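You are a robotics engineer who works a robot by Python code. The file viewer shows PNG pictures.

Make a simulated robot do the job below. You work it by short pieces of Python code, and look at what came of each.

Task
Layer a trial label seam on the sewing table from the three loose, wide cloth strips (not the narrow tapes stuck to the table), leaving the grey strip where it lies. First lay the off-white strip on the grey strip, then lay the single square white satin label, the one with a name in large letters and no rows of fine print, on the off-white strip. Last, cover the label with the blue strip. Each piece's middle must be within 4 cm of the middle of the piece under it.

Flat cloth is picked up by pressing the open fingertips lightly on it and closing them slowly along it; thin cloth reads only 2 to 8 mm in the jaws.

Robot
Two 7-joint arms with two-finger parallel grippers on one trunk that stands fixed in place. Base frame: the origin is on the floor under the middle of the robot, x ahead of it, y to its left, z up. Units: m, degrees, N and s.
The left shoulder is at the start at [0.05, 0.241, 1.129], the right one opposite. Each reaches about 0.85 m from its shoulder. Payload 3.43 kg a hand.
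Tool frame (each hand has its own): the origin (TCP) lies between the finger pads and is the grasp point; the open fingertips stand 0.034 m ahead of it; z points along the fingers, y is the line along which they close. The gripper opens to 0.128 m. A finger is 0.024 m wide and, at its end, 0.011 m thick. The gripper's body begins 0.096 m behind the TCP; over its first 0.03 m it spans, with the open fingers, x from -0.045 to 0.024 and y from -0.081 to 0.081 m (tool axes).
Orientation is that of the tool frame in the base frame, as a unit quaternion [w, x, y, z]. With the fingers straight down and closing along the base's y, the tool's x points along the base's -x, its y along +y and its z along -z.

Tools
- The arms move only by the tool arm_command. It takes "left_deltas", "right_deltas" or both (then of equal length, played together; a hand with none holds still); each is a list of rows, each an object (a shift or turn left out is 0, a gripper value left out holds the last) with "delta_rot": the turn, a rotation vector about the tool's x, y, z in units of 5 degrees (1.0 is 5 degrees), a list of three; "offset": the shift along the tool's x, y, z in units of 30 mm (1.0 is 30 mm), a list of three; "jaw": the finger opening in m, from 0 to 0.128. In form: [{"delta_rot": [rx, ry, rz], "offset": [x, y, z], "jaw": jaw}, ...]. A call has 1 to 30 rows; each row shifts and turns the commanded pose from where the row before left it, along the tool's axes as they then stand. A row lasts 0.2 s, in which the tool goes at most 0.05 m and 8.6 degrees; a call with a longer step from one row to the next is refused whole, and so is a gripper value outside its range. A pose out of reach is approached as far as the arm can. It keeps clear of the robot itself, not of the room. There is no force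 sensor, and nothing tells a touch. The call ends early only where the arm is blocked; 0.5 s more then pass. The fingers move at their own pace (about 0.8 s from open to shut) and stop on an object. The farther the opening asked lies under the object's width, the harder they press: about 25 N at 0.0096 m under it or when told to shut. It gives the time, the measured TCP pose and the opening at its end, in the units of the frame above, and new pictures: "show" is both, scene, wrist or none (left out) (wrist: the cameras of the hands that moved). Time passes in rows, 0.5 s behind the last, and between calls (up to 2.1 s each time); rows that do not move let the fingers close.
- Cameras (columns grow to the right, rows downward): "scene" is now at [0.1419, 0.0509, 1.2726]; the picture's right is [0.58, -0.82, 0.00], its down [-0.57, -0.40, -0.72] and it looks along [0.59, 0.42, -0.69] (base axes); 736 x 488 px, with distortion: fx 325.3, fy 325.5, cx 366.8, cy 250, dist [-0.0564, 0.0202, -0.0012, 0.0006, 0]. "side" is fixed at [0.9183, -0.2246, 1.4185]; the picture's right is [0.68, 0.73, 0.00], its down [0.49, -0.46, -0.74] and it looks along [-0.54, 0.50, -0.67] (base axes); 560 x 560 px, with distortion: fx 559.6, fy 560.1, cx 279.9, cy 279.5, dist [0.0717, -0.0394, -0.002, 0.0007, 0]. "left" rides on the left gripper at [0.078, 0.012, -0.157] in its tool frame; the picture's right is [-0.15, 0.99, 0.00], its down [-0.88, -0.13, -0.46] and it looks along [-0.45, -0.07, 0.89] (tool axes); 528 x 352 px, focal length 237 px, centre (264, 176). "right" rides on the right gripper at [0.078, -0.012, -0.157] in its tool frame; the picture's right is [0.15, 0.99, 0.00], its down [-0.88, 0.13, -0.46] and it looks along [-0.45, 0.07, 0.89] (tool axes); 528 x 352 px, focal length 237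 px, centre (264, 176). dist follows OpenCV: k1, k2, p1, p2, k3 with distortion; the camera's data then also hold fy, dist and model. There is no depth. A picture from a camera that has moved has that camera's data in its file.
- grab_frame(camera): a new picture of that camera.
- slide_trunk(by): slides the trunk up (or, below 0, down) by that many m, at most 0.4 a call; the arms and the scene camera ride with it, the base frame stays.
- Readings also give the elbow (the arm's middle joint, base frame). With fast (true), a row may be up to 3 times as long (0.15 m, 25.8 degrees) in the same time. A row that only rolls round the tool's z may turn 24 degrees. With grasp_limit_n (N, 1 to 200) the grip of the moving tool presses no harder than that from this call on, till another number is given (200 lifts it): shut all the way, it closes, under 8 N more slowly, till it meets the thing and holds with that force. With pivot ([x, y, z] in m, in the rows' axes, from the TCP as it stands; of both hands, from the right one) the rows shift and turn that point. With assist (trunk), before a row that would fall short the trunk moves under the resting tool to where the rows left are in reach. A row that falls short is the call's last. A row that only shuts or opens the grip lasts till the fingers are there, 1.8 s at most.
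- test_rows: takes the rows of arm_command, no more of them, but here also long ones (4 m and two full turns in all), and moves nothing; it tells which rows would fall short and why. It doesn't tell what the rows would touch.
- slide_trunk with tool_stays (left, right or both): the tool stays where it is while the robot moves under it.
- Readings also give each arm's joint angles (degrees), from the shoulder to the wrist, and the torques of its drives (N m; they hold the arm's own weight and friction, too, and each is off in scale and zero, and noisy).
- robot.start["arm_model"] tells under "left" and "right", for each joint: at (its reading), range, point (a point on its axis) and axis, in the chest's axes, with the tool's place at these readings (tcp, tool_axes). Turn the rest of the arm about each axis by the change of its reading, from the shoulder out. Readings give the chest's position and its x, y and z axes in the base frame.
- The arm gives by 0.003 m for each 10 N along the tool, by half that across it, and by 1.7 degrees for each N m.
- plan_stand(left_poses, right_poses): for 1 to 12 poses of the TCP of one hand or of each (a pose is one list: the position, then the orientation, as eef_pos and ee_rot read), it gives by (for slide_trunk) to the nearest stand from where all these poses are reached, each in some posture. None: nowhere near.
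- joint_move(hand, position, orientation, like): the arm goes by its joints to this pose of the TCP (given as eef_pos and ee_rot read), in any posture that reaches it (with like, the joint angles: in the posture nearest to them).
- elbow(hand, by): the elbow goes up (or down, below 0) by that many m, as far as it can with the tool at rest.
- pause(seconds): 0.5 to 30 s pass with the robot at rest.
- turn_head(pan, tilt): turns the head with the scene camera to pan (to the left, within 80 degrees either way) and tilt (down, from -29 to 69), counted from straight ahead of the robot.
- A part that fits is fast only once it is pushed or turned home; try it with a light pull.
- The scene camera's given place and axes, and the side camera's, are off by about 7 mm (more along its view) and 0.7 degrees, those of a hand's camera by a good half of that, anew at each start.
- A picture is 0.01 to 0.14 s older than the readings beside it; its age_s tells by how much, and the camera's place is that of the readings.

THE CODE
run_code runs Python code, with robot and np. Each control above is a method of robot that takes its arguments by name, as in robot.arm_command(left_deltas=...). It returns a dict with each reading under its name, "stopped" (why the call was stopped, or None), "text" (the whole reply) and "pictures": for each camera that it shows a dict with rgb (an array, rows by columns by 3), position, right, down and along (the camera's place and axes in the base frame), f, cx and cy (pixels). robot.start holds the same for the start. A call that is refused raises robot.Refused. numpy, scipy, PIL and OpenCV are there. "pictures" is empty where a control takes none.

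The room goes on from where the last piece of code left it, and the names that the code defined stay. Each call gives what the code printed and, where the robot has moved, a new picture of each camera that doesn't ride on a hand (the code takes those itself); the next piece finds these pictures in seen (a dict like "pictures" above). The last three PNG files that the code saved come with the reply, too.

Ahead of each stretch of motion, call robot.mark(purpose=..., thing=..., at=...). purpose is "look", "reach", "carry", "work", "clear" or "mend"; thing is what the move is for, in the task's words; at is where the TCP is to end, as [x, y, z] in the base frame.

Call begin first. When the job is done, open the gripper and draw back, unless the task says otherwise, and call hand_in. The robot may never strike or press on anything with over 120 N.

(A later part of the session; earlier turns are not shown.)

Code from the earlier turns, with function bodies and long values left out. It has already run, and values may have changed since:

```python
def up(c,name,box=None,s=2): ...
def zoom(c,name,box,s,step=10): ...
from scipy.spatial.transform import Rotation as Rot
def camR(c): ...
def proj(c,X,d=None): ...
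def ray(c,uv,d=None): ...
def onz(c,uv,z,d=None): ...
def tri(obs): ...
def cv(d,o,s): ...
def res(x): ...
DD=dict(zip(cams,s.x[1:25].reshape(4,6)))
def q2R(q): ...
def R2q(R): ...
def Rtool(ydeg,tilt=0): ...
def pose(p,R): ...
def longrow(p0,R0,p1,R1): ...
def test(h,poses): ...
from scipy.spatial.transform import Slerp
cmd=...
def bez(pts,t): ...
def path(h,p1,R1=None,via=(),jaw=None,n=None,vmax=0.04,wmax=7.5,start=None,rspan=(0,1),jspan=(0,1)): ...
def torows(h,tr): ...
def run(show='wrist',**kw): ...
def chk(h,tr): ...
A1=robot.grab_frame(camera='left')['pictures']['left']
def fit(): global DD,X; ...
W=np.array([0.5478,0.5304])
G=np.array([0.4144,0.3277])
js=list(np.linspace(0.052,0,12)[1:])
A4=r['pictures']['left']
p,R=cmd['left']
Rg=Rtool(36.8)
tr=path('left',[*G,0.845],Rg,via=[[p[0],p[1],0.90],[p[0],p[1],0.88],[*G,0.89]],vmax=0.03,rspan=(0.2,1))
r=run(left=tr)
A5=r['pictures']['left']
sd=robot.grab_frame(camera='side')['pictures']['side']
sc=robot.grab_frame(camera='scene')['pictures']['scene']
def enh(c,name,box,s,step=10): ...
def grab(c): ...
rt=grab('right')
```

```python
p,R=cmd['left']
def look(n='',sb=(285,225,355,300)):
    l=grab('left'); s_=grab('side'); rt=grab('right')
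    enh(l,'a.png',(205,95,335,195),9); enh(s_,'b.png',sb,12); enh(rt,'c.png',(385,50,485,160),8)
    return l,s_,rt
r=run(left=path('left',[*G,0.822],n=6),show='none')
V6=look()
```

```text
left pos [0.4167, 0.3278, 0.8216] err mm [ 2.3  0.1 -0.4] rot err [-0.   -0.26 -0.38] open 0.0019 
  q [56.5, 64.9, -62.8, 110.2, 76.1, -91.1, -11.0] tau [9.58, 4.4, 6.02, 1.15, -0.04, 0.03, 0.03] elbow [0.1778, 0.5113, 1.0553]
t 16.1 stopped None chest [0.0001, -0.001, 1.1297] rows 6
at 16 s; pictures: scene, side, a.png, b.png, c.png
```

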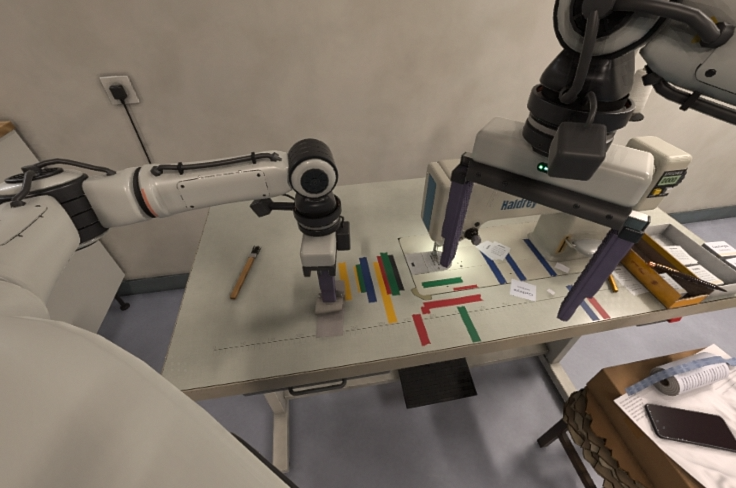

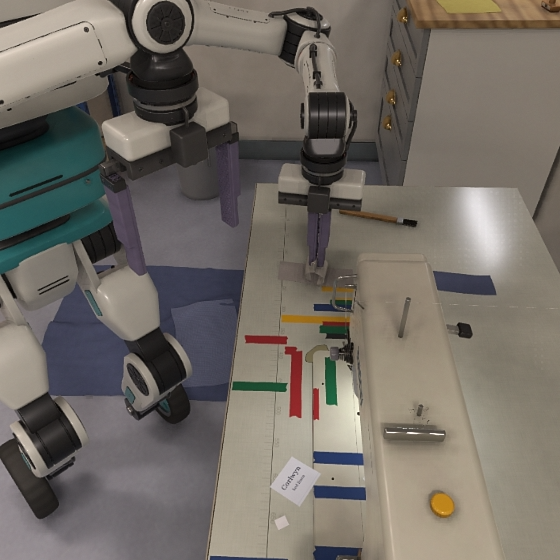

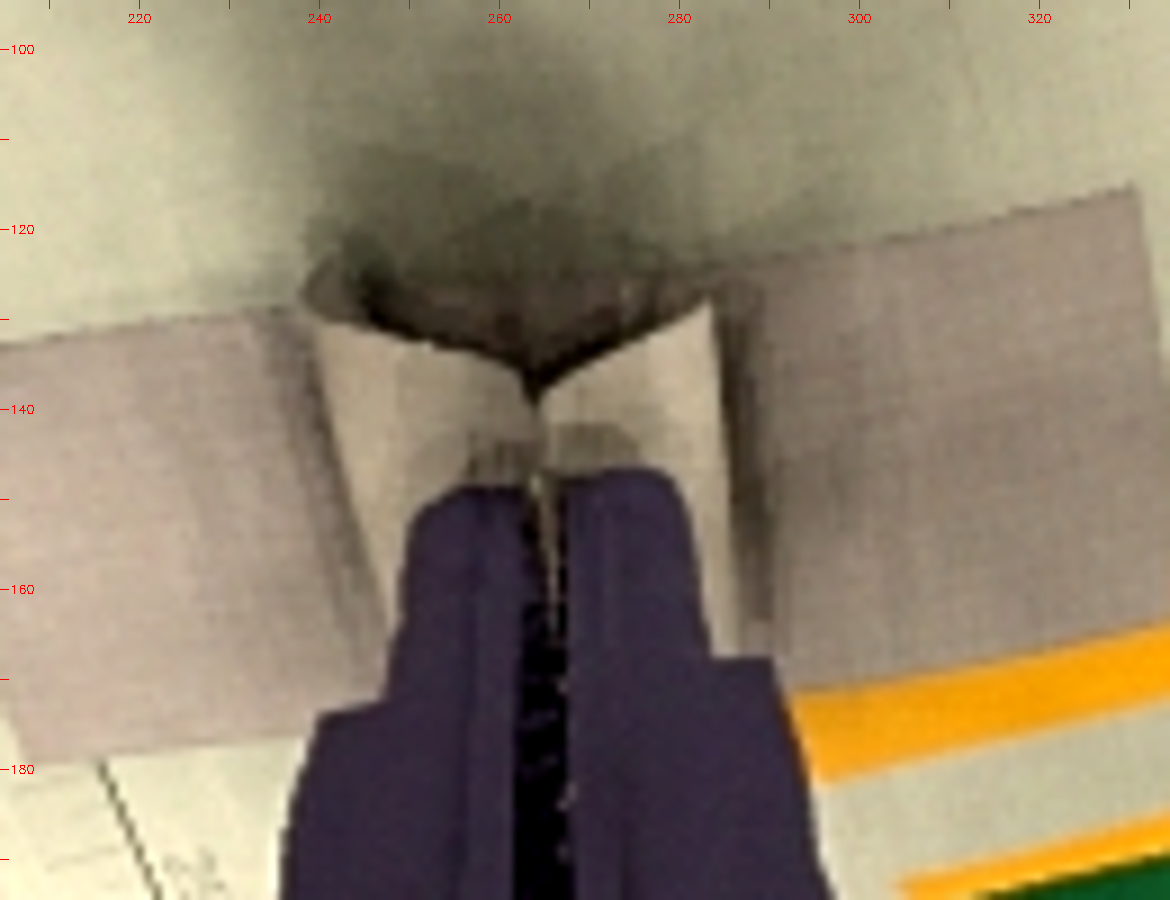

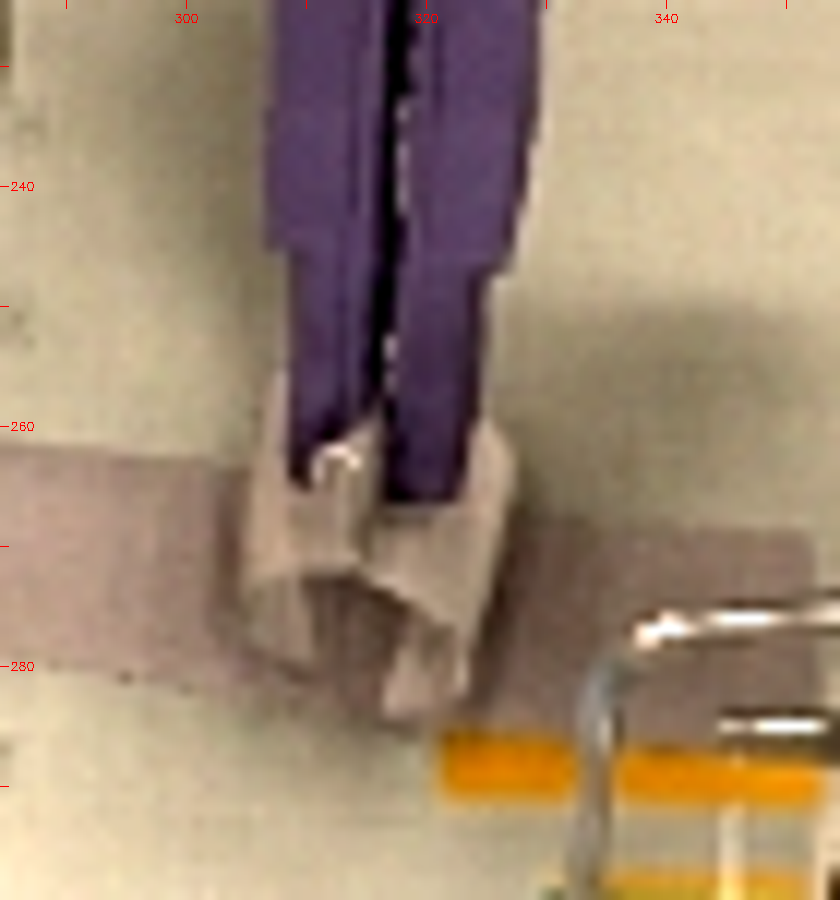

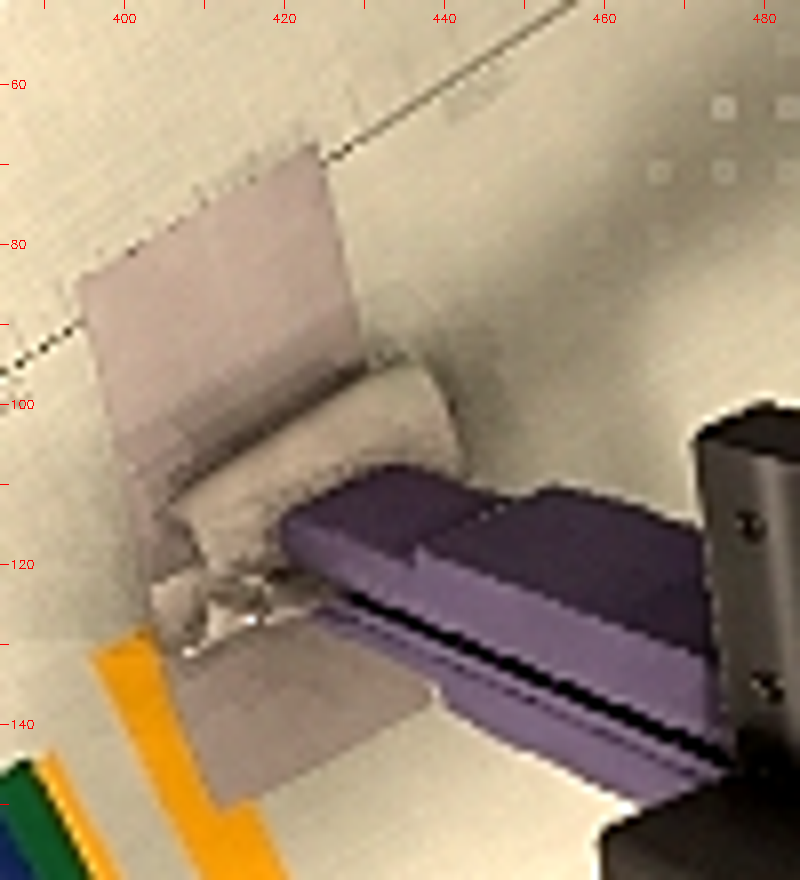

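```python
ex=Rg[:,0];ey=Rg[:,1];G3=np.array([*G,0.])
def gp(x,y,z): return G3+x*ex+y*ey+np.array([0,0,z])
def ing(P_): d=np.array([P_[0],P_[1],0])-G3; return np.array([d@ex,d@ey])
print('brush',ing(onz(A1,(20,34),0.765,DD['left'])),ing(onz(A1,(200,54),0.765,DD['left'])))
from scipy.interpolate import PchipInterpolator
def through(h,pts,ns,R1=None,jaws=None):
    # smooth path through way points; ns rows per leg
    p0,R0=cmd[h]; T=np.r_[0,np.cumsum(ns)]; Pp=np.array([p0,*pts])
    f=PchipInterpolator(np.r_[-1,T,T[-1]+1],np.vstack([Pp[0],Pp,Pp[-1]]))
    if R1 is None: Rs=[R0]*len(Pp)
    elif isinstance(R1,list): Rs=[R0]+R1
    else: Rs=None
    sp=Slerp(T,Rot.from_matrix(Rs)) if Rs is not None else None
    out=[]
    for i in range(1,T[-1]+1):
        if sp is None:
            u=i/T[-1]; Ri=Slerp([0,1],Rot.from_matrix([R0,R1]))(3*u*u-2*u**3).as_matrix()
        else: Ri=sp(i).as_matrix()
        out.append((f(i),Ri,(jaws or {}).get(i)))
    return out
xo=0.082
pts=[gp(0.008,0,0.858),gp(xo,0.0,0.852),gp(xo,0.015,0.838),gp(xo,0.045,0.828),gp(xo,0.085,0.803),gp(xo,0.092,0.797)]
tr=through('left',pts,[3,4,2,3,4,2])
print(np.array([[*ing(t[0]),t[0][2]] for t in tr]).round(3))
robot.mark(purpose='mend',thing='off-white strip',at=[float(v) for v in pts[-1]])
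r=run(left=tr,show='none')
def look2(sb):
    l=grab('left'); s_=grab('side'); sc=grab('scene')
    enh(l,'a.png',(150,80,380,230),5); enh(s_,'b.png',sb,9); enh(sc,'c.png',(250,220,370,350),7)
    return l,s_,sc
V7=look2((300,205,420,295))
```

```text
brush [0.18952283 0.01892414] [0.16810318 0.17277318]
[[ 0.001 -0.     0.831]
 [ 0.004 -0.     0.849]
 [ 0.008 -0.     0.858]
 [ 0.021 -0.001  0.858]
 [ 0.045 -0.002  0.856]
 [ 0.068 -0.002  0.854]
 [ 0.082 -0.     0.852]
 [ 0.083  0.006  0.845]
 [ 0.082  0.015  0.838]
 [ 0.082  0.024  0.834]
 [ 0.082  0.035  0.831]
 [ 0.082  0.045  0.828]
 [ 0.082  0.056  0.822]
 [ 0.082  0.068  0.815]
 [ 0.082  0.078  0.808]
 [ 0.082  0.085  0.803]
 [ 0.082  0.09   0.799]
 [ 0.082  0.092  0.797]]
left pos [0.4386, 0.4479, 0.7961] err mm [-0.3 -0.6 -0.9] rot err [ 0.1  -0.31 -0.38] open 0.0019 
  q [52.9, 70.6, -60.6, 92.3, 78.4, -84.4, -33.7] tau [9.62, 6.75, 6.19, 1.13, -0.08, 0.07, 0.02] elbow [0.153, 0.528, 1.0657]
t 20.1 stopped None chest [0.0001, -0.001, 1.1297] rows 18
at 20 s; pictures: scene, side, a.png, b.png, c.png
```

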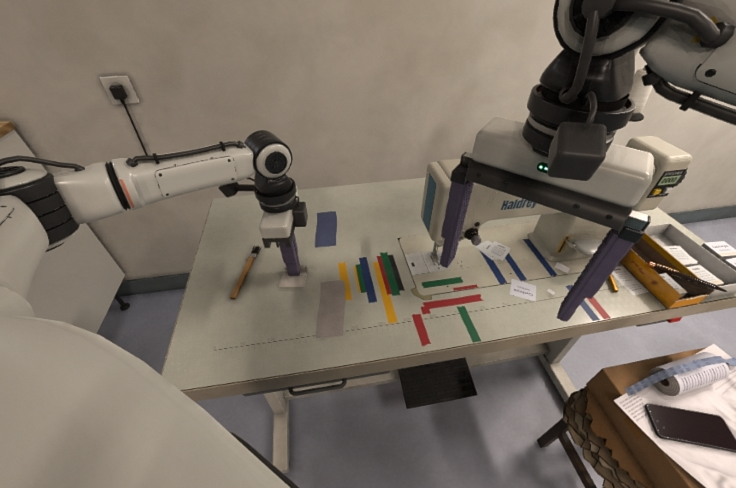

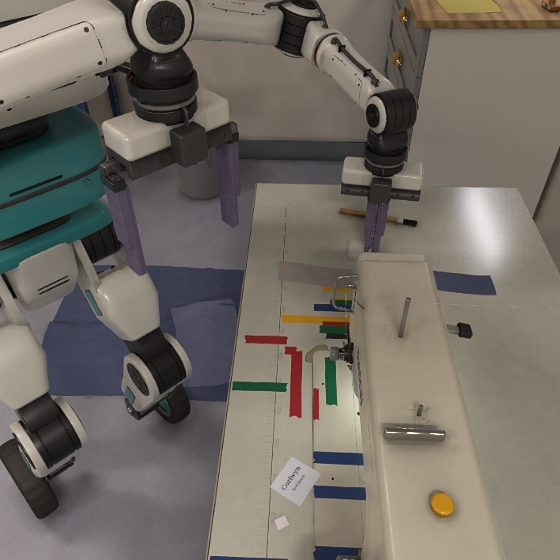

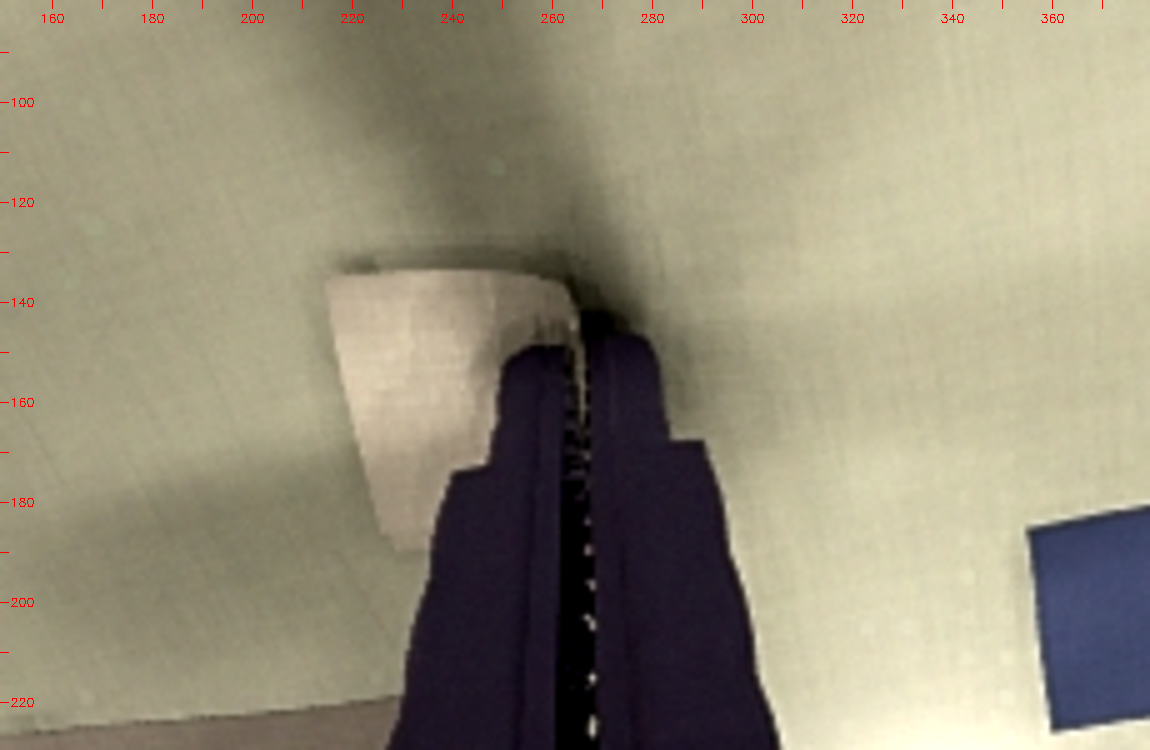

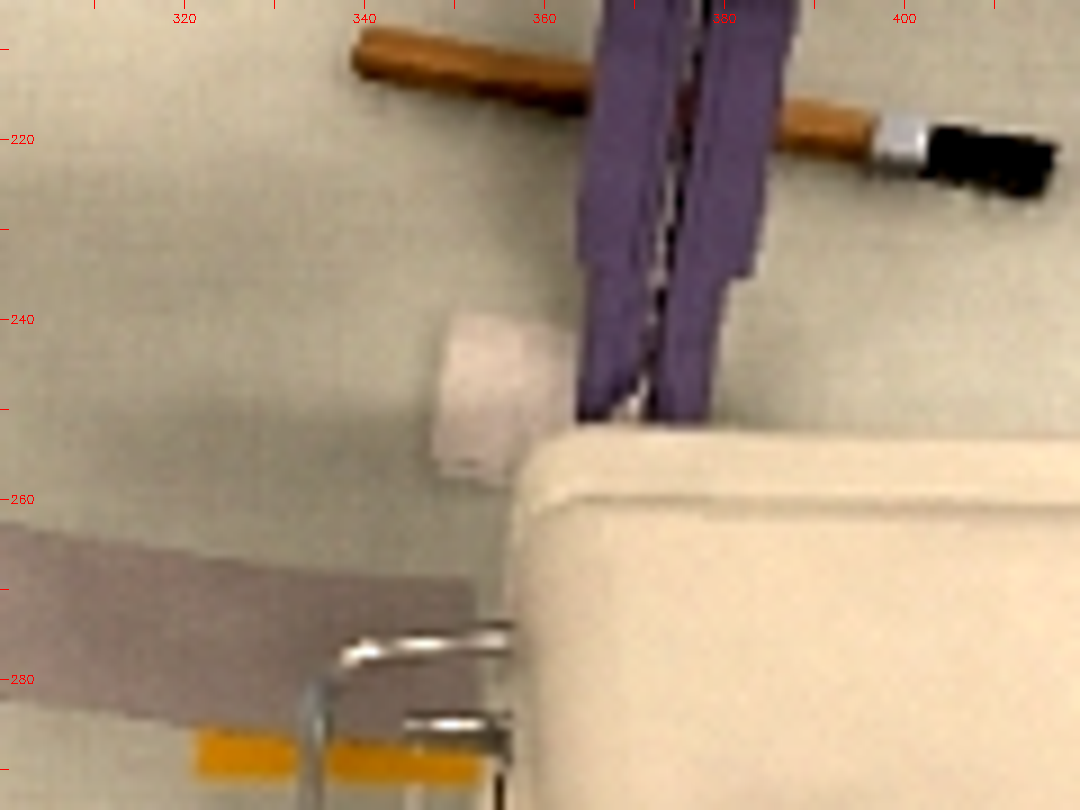

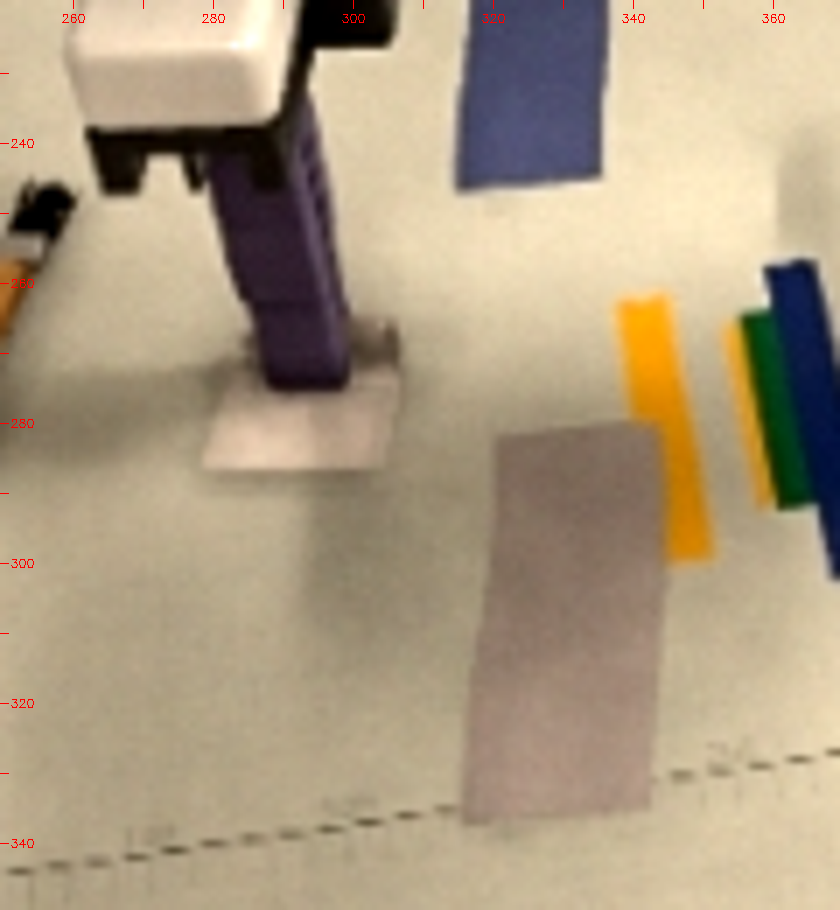

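```python
p,R=cmd['left']; p=p+[0,0,-0.003]
r=run(left=[(p,R,None),(p,R,None)]+[(p,R,j) for j in np.linspace(0.0,0.112,9)[1:]],show='none')
V8=look2((300,205,420,295))
```

```text
left pos [0.4384, 0.4483, 0.7952] err mm [-0.5 -0.2  1.2] rot err [ 0.31 -0.15 -0.07] open 0.1114 
  q [52.7, 70.4, -60.6, 91.8, 78.5, -84.3, -34.2] tau [8.82, 5.95, 5.14, 1.05, 0.16, -0.09, 0.0] elbow [0.1531, 0.5299, 1.0666]
t 22.7 stopped None chest [0.0, -0.0011, 1.1297] rows 10
at 23 s; pictures: scene, side, a.png, b.png, c.png
```

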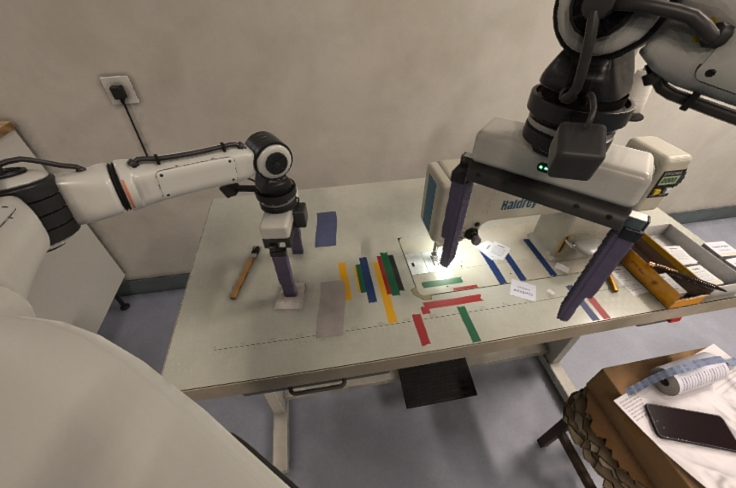

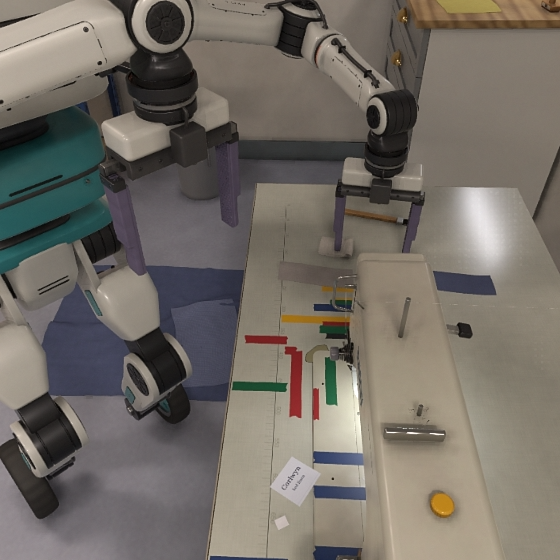

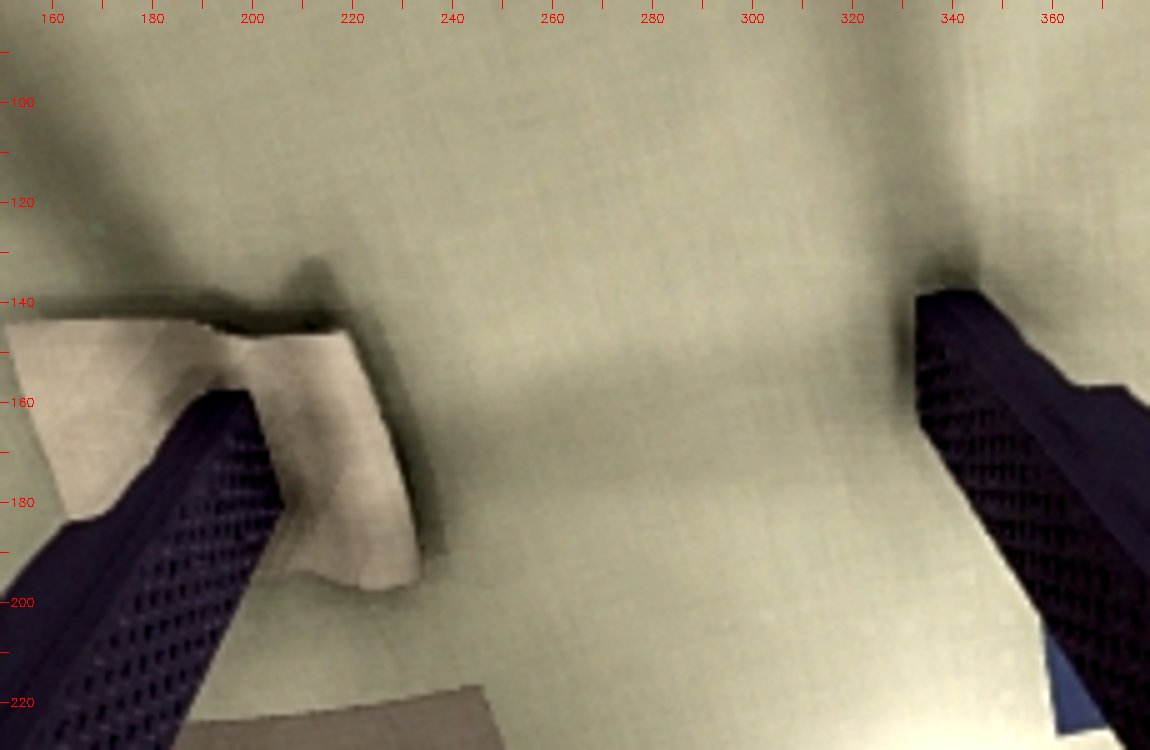

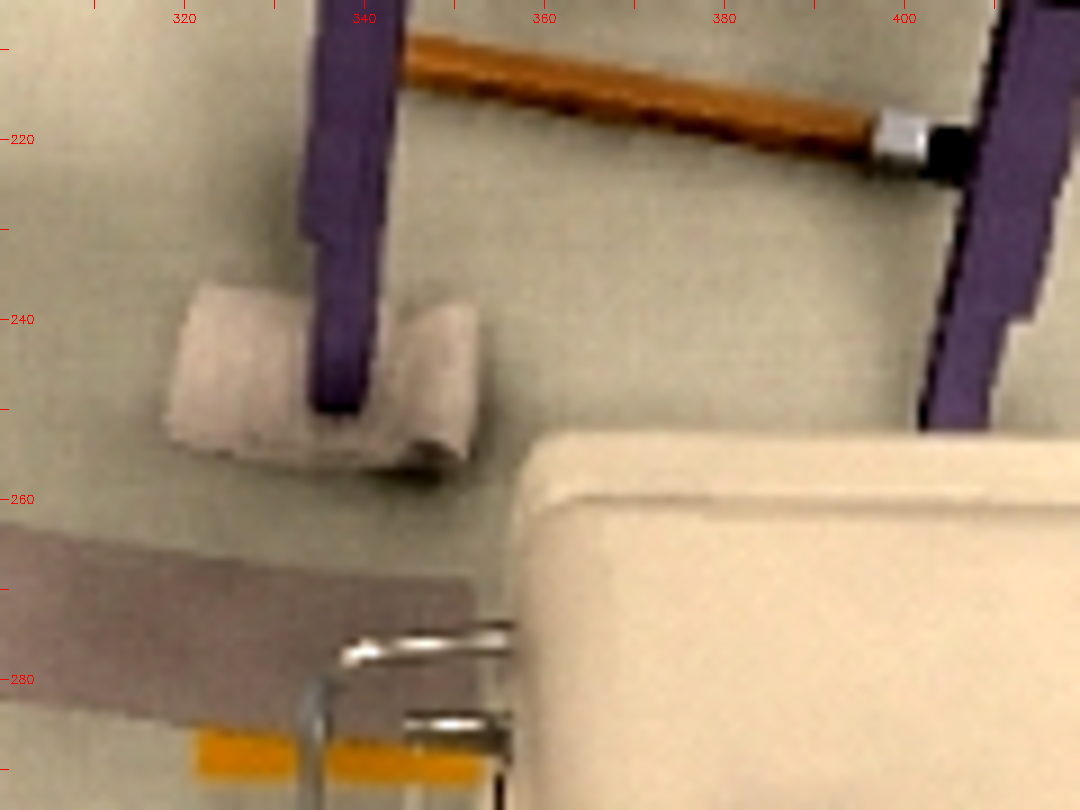

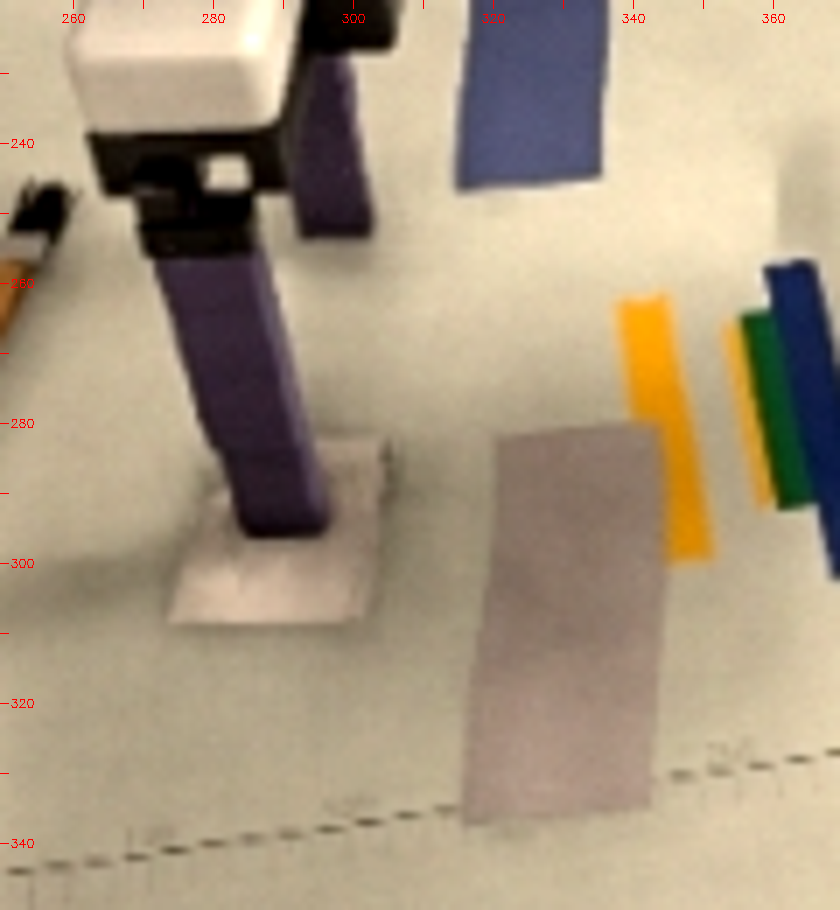

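```python
l,s_,sc=V8; rt=grab('right')
enh(l,'a.png',(135,120,250,215),10); enh(s_,'b.png',(310,225,362,268),20); enh(rt,'c.png',(425,35,505,125),11)
```

```text
at 23 s; pictures: a.png, b.png, c.png
```

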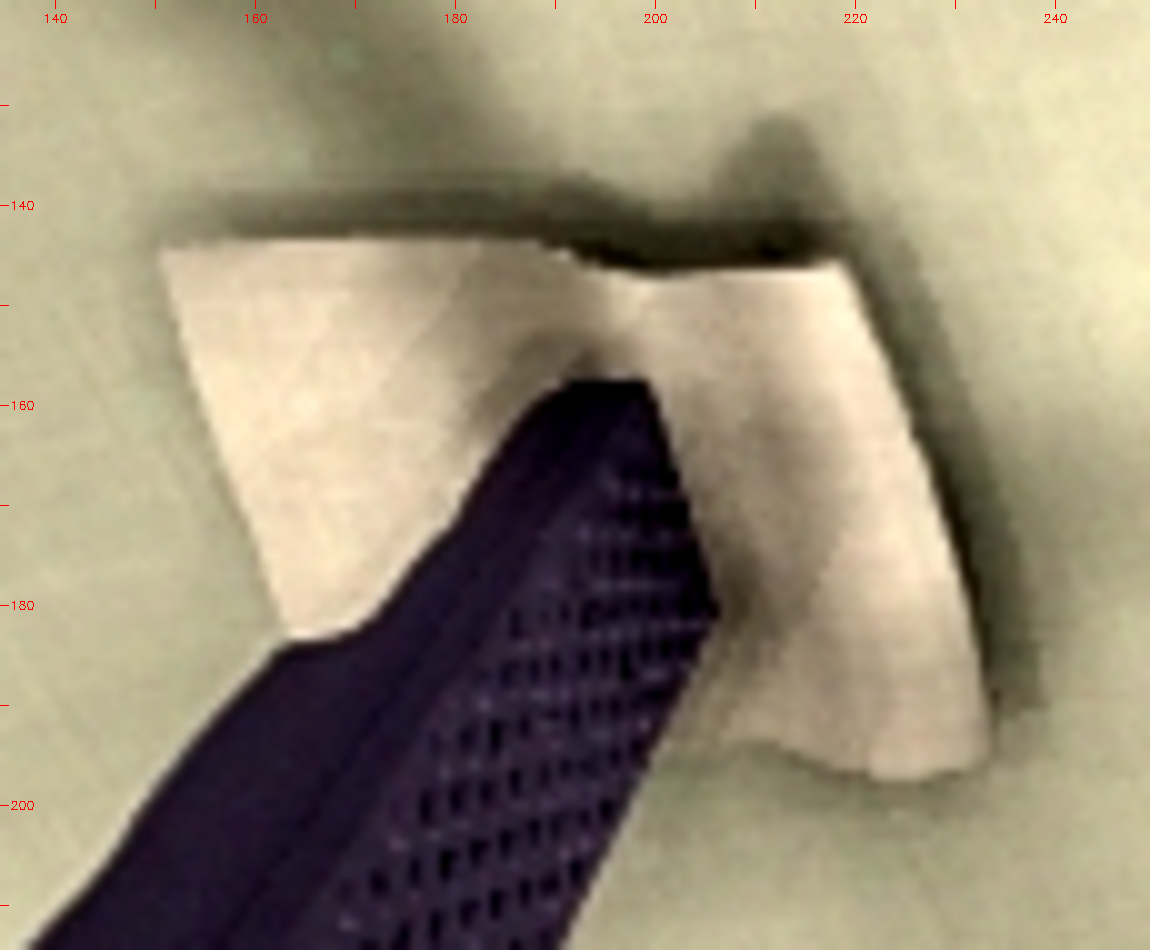

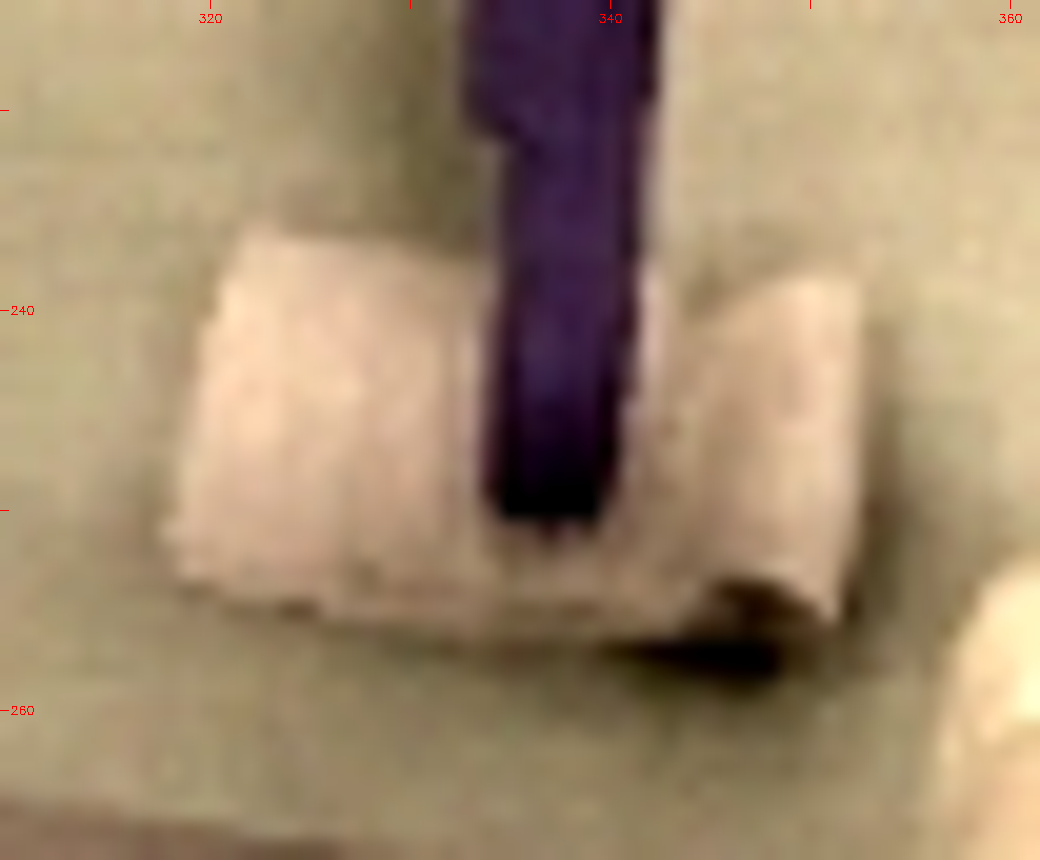

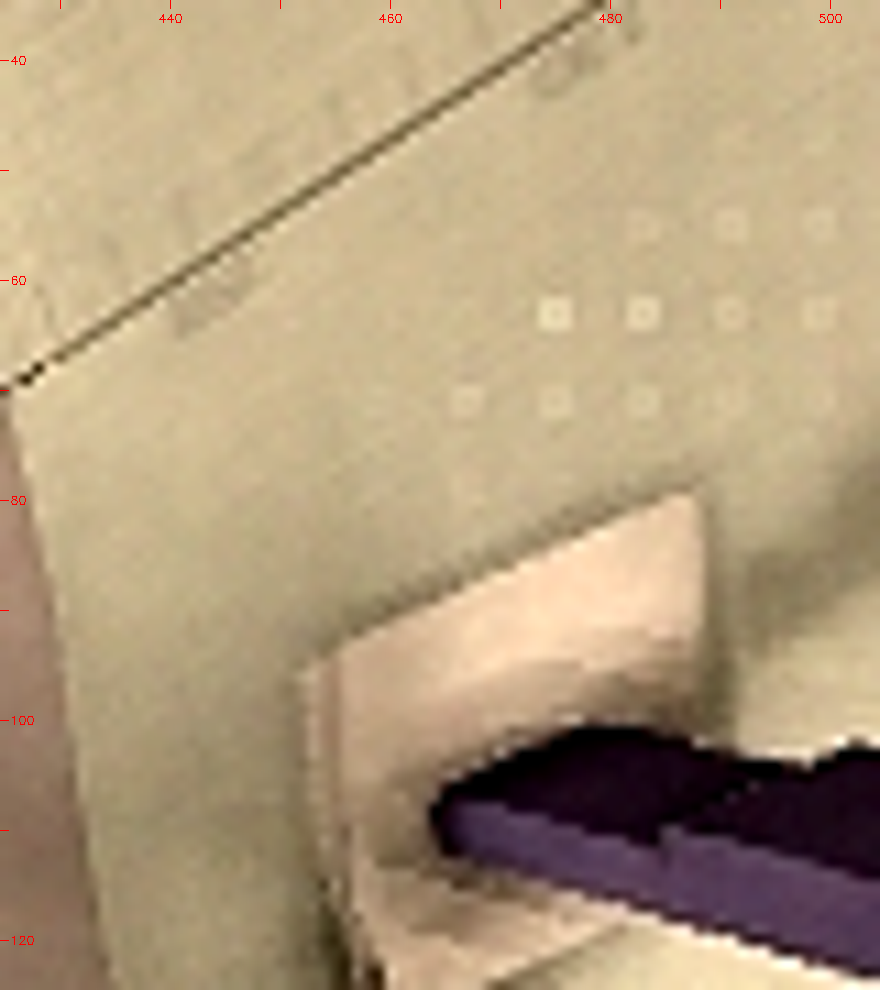

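```python
def T3(name,**o):
    obs=[]
    for c,(pic,uv) in o.items(): obs.append(ray(pic,uv,DD[c]))
    x=tri(obs); print(name,ing(x).round(4),round(x[2],4),[ (proj(pic,x,DD[c])[0]-uv).round(1) for c,(pic,uv) in o.items()]); return x
def z2(uv,o,s): return (o[0]+uv[0]/s-.5,o[1]+uv[1]/s-.5)
T3('A end left',left=(l,z2((158,249),(135,120),10)),side=(s_,z2((250,225),(310,225),20)),right=(rt,z2((695,488),(425,35),11)),scene=(sc,z2((166,624),(250,220),7)))
T3('A end right',side=(s_,z2((165,530),(310,225),20)),right=(rt,z2((335,650),(425,35),11)),scene=(sc,z2((362,622),(250,220),7)))
T3('B end right',side=(s_,z2((180,585),(310,225),20)),right=(rt,z2((298,672),(425,35),11)))
T3('fold left',left=(l,z2((842,260),(135,120),10)),side=(s_,z2((858,278),(310,225),20)))
T3('fold right',left=(l,z2((990,760),(135,120),10)),side=(s_,z2((840,600),(310,225),20)))
print(ing(cmd['left'][0]))
```

```text
A end left [ 0.11   -0.0015] 0.7631 [array([-1. , -1.1]), array([-0.1,  0. ]), array([-0.4, -0.1]), array([ 0.4, -0.5])]
A end right [ 0.0573 -0.0042] 0.7666 [array([-0.7,  0.4]), array([-0.9,  0.3]), array([-0.9, -0.8])]
B end right [ 0.0559 -0.0012] 0.7625 [array([-0.,  0.]), array([0., 0.])]
fold left [0.1023 0.0568] 0.7704 [array([-0.4,  0. ]), array([0.1, 0.1])]
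fold right [0.0547 0.059 ] 0.7703 [array([-0.1,  0. ]), array([0.1, 0. ])]
[0.082 0.092]
at 23 s; pictures: none, as the robot has not moved
```

```python
pts=[gp(xo,0.092,0.7985),gp(xo,0.104,0.7995),gp(xo,0.118,0.801)]
tr=through('left',pts,[2,3,3])
robot.mark(purpose='mend',thing='off-white strip',at=[float(v) for v in pts[-1]])
r=run(left=tr,show='none')
def look3(lb,sb,rb):
    l=grab('left'); s_=grab('side'); rt=grab('right')
    enh(l,'a.png',lb,int(1100/(lb[2]-lb[0]))); enh(s_,'b.png',sb,int(1000/(sb[2]-sb[0]))); enh(rt,'c.png',rb,int(800/(rb[2]-rb[0])))
    return l,s_,rt
V9=look3((100,110,260,225),(305,220,385,275),(425,55,525,165))
```

```text
left pos [0.4605, 0.4639, 0.8016] err mm [ 0.7 -0.1  0.6] rot err [ 0.15 -0.21 -0.22] open 0.112 
  q [57.1, 67.9, -62.8, 85.0, 78.7, -85.2, -38.3] tau [10.61, 6.5, 6.3, 1.6, 0.12, 0.04, 0.08] elbow [0.1684, 0.5195, 1.066]
t 24.7 stopped None chest [0.0002, -0.001, 1.1296] rows 8
at 25 s; pictures: scene, side, a.png, b.png, c.png
```

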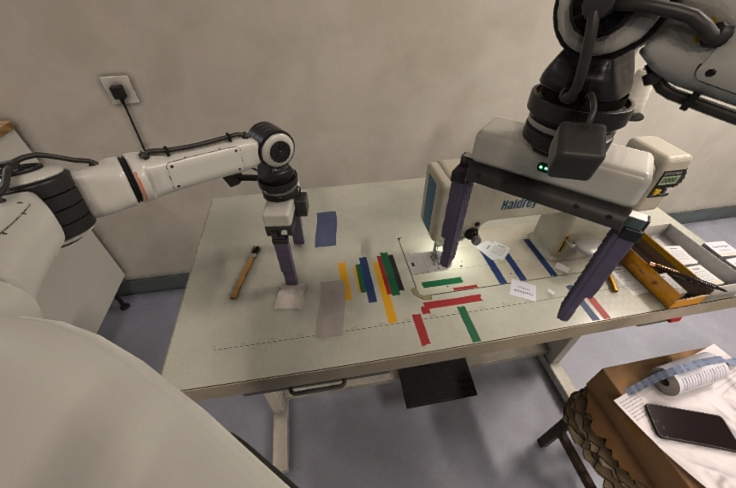

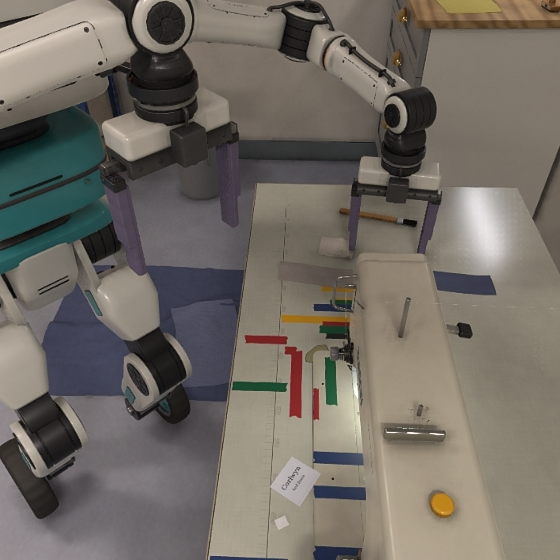

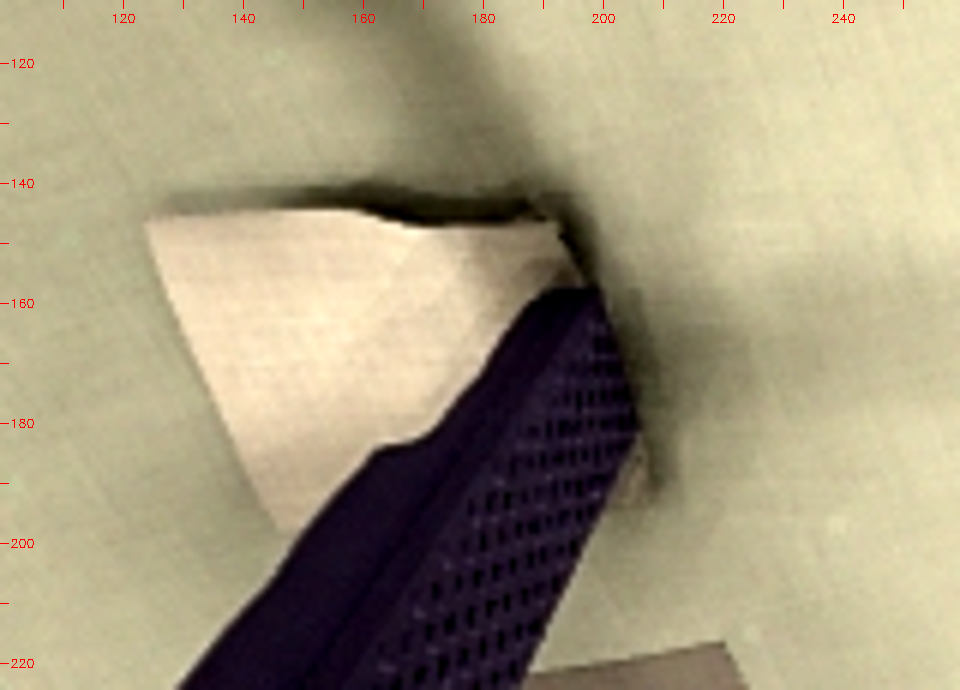

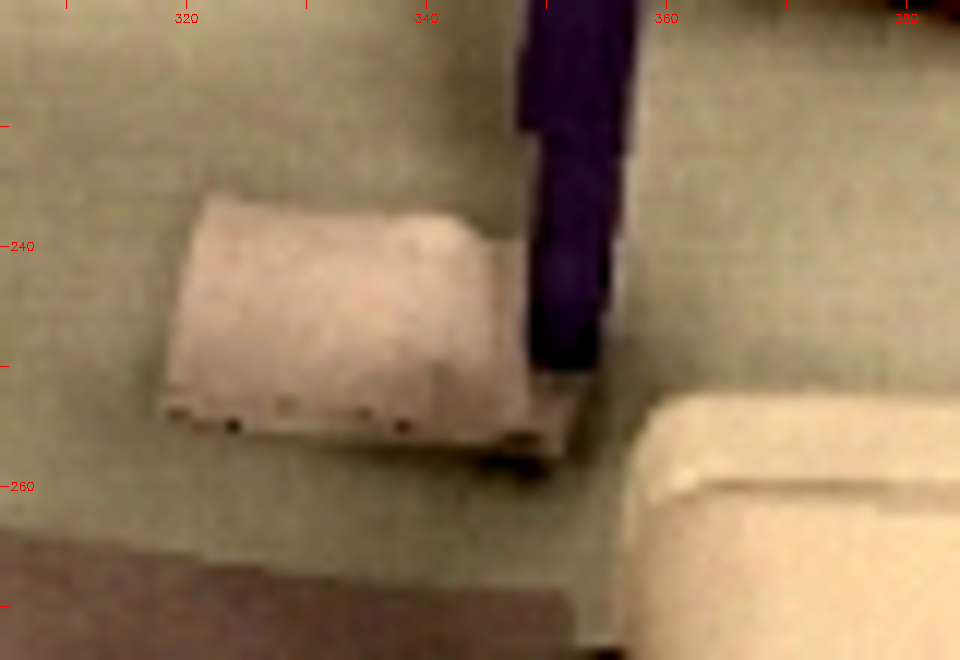

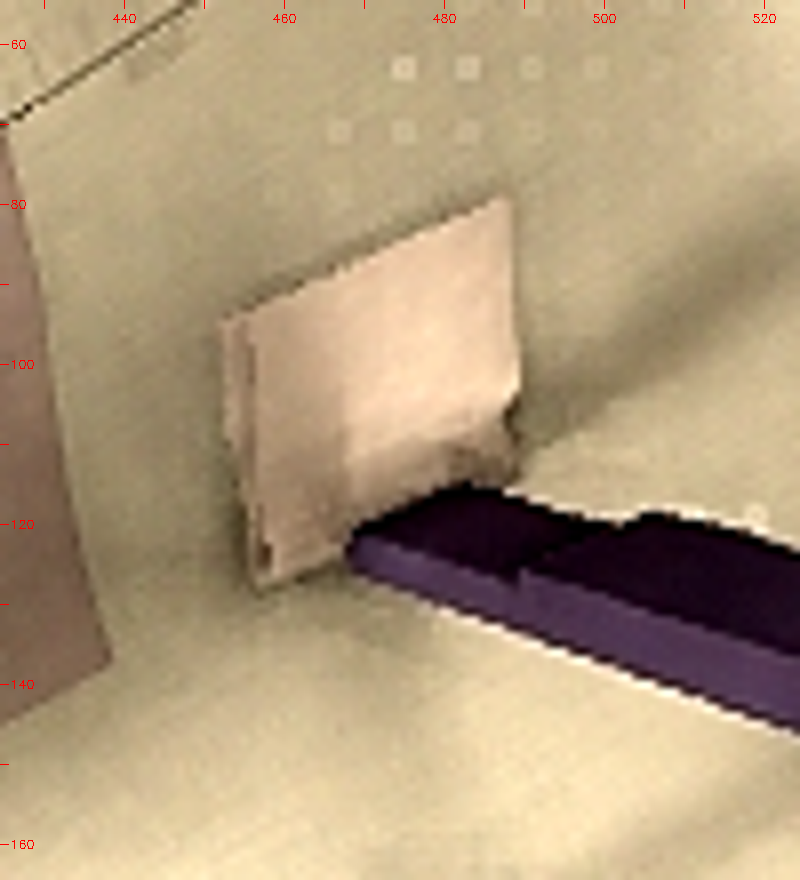

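```python
l,s_,rt=V9
for uv in [(123.5,145.3),(140,144.5),(155,143.8),(168,146.7),(190,146.5)]:
    print(uv,ing(onz(l,uv,0.763,DD['left'])).round(4),ing(onz(l,uv,0.767,DD['left'])).round(4))
for uv in [(452,94.3),(452.7,108),(455.2,93),(456,108),(488,78.8),(489,100)]:
    print('rt',uv,ing(onz(rt,uv,0.762,DD['right'])).round(4),ing(onz(rt,uv,0.765,DD['right'])).round(4))
TIP=np.array([0.011,0,0.034])
Rc=Rtool(36.8-4,22)
pc=gp(0.1065,0.0105,0.761)
hover=pc-Rc@TIP+[0,0,0.016]
p,R=cmd['left']
tr=path('left',hover,Rc,via=[p+[0,0,0.03],hover+[0,0,0.015]],jaw=0.018,n=10,jspan=(0.25,1))
chk('left',tr)
robot.mark(purpose='mend',thing='off-white strip',at=[float(v) for v in pc-Rc@TIP])
r=run(left=tr,show='none')
V10=look3((205,95,365,225),(305,220,385,275),(425,55,525,165))
```

```text
(123.5, 145.3) [ 0.1092 -0.0004] [0.1103 0.0023]
(140, 144.5) [0.1078 0.014 ] [0.1089 0.0164]
(155, 143.8) [0.1065 0.027 ] [0.1077 0.0292]
(168, 146.7) [0.1024 0.0372] [0.1036 0.0392]
(190, 146.5) [0.0998 0.0561] [0.101  0.0577]
rt (452, 94.3) [ 0.0568 -0.0029] [ 0.055  -0.0043]
rt (452.7, 108) [0.0544 0.0211] [0.0526 0.0195]
rt (455.2, 93) [ 0.0618 -0.0025] [ 0.06  -0.004]
rt (456, 108) [0.0593 0.0238] [0.0575 0.0222]
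rt (488, 78.8) [ 0.1116 -0.0004] [ 0.1094 -0.0019]
rt (489, 100) [0.11   0.0362] [0.1078 0.0345]
every row is in reach
left pos [0.358, 0.4199, 0.8126] err mm [ 0.4 -1.5 -0. ] rot err [ 0.15  0.22 -0.29] open 0.0182 
  q [43.0, 97.4, -66.3, 111.5, 104.8, -51.3, -50.4] tau [4.97, 9.43, 5.8, 0.69, 0.34, 0.22, 0.04] elbow [0.0413, 0.5474, 1.1525]
t 27.1 stopped None chest [0.0001, -0.0009, 1.1296] rows 10
at 27 s; pictures: scene, side, a.png, b.png, c.png
```

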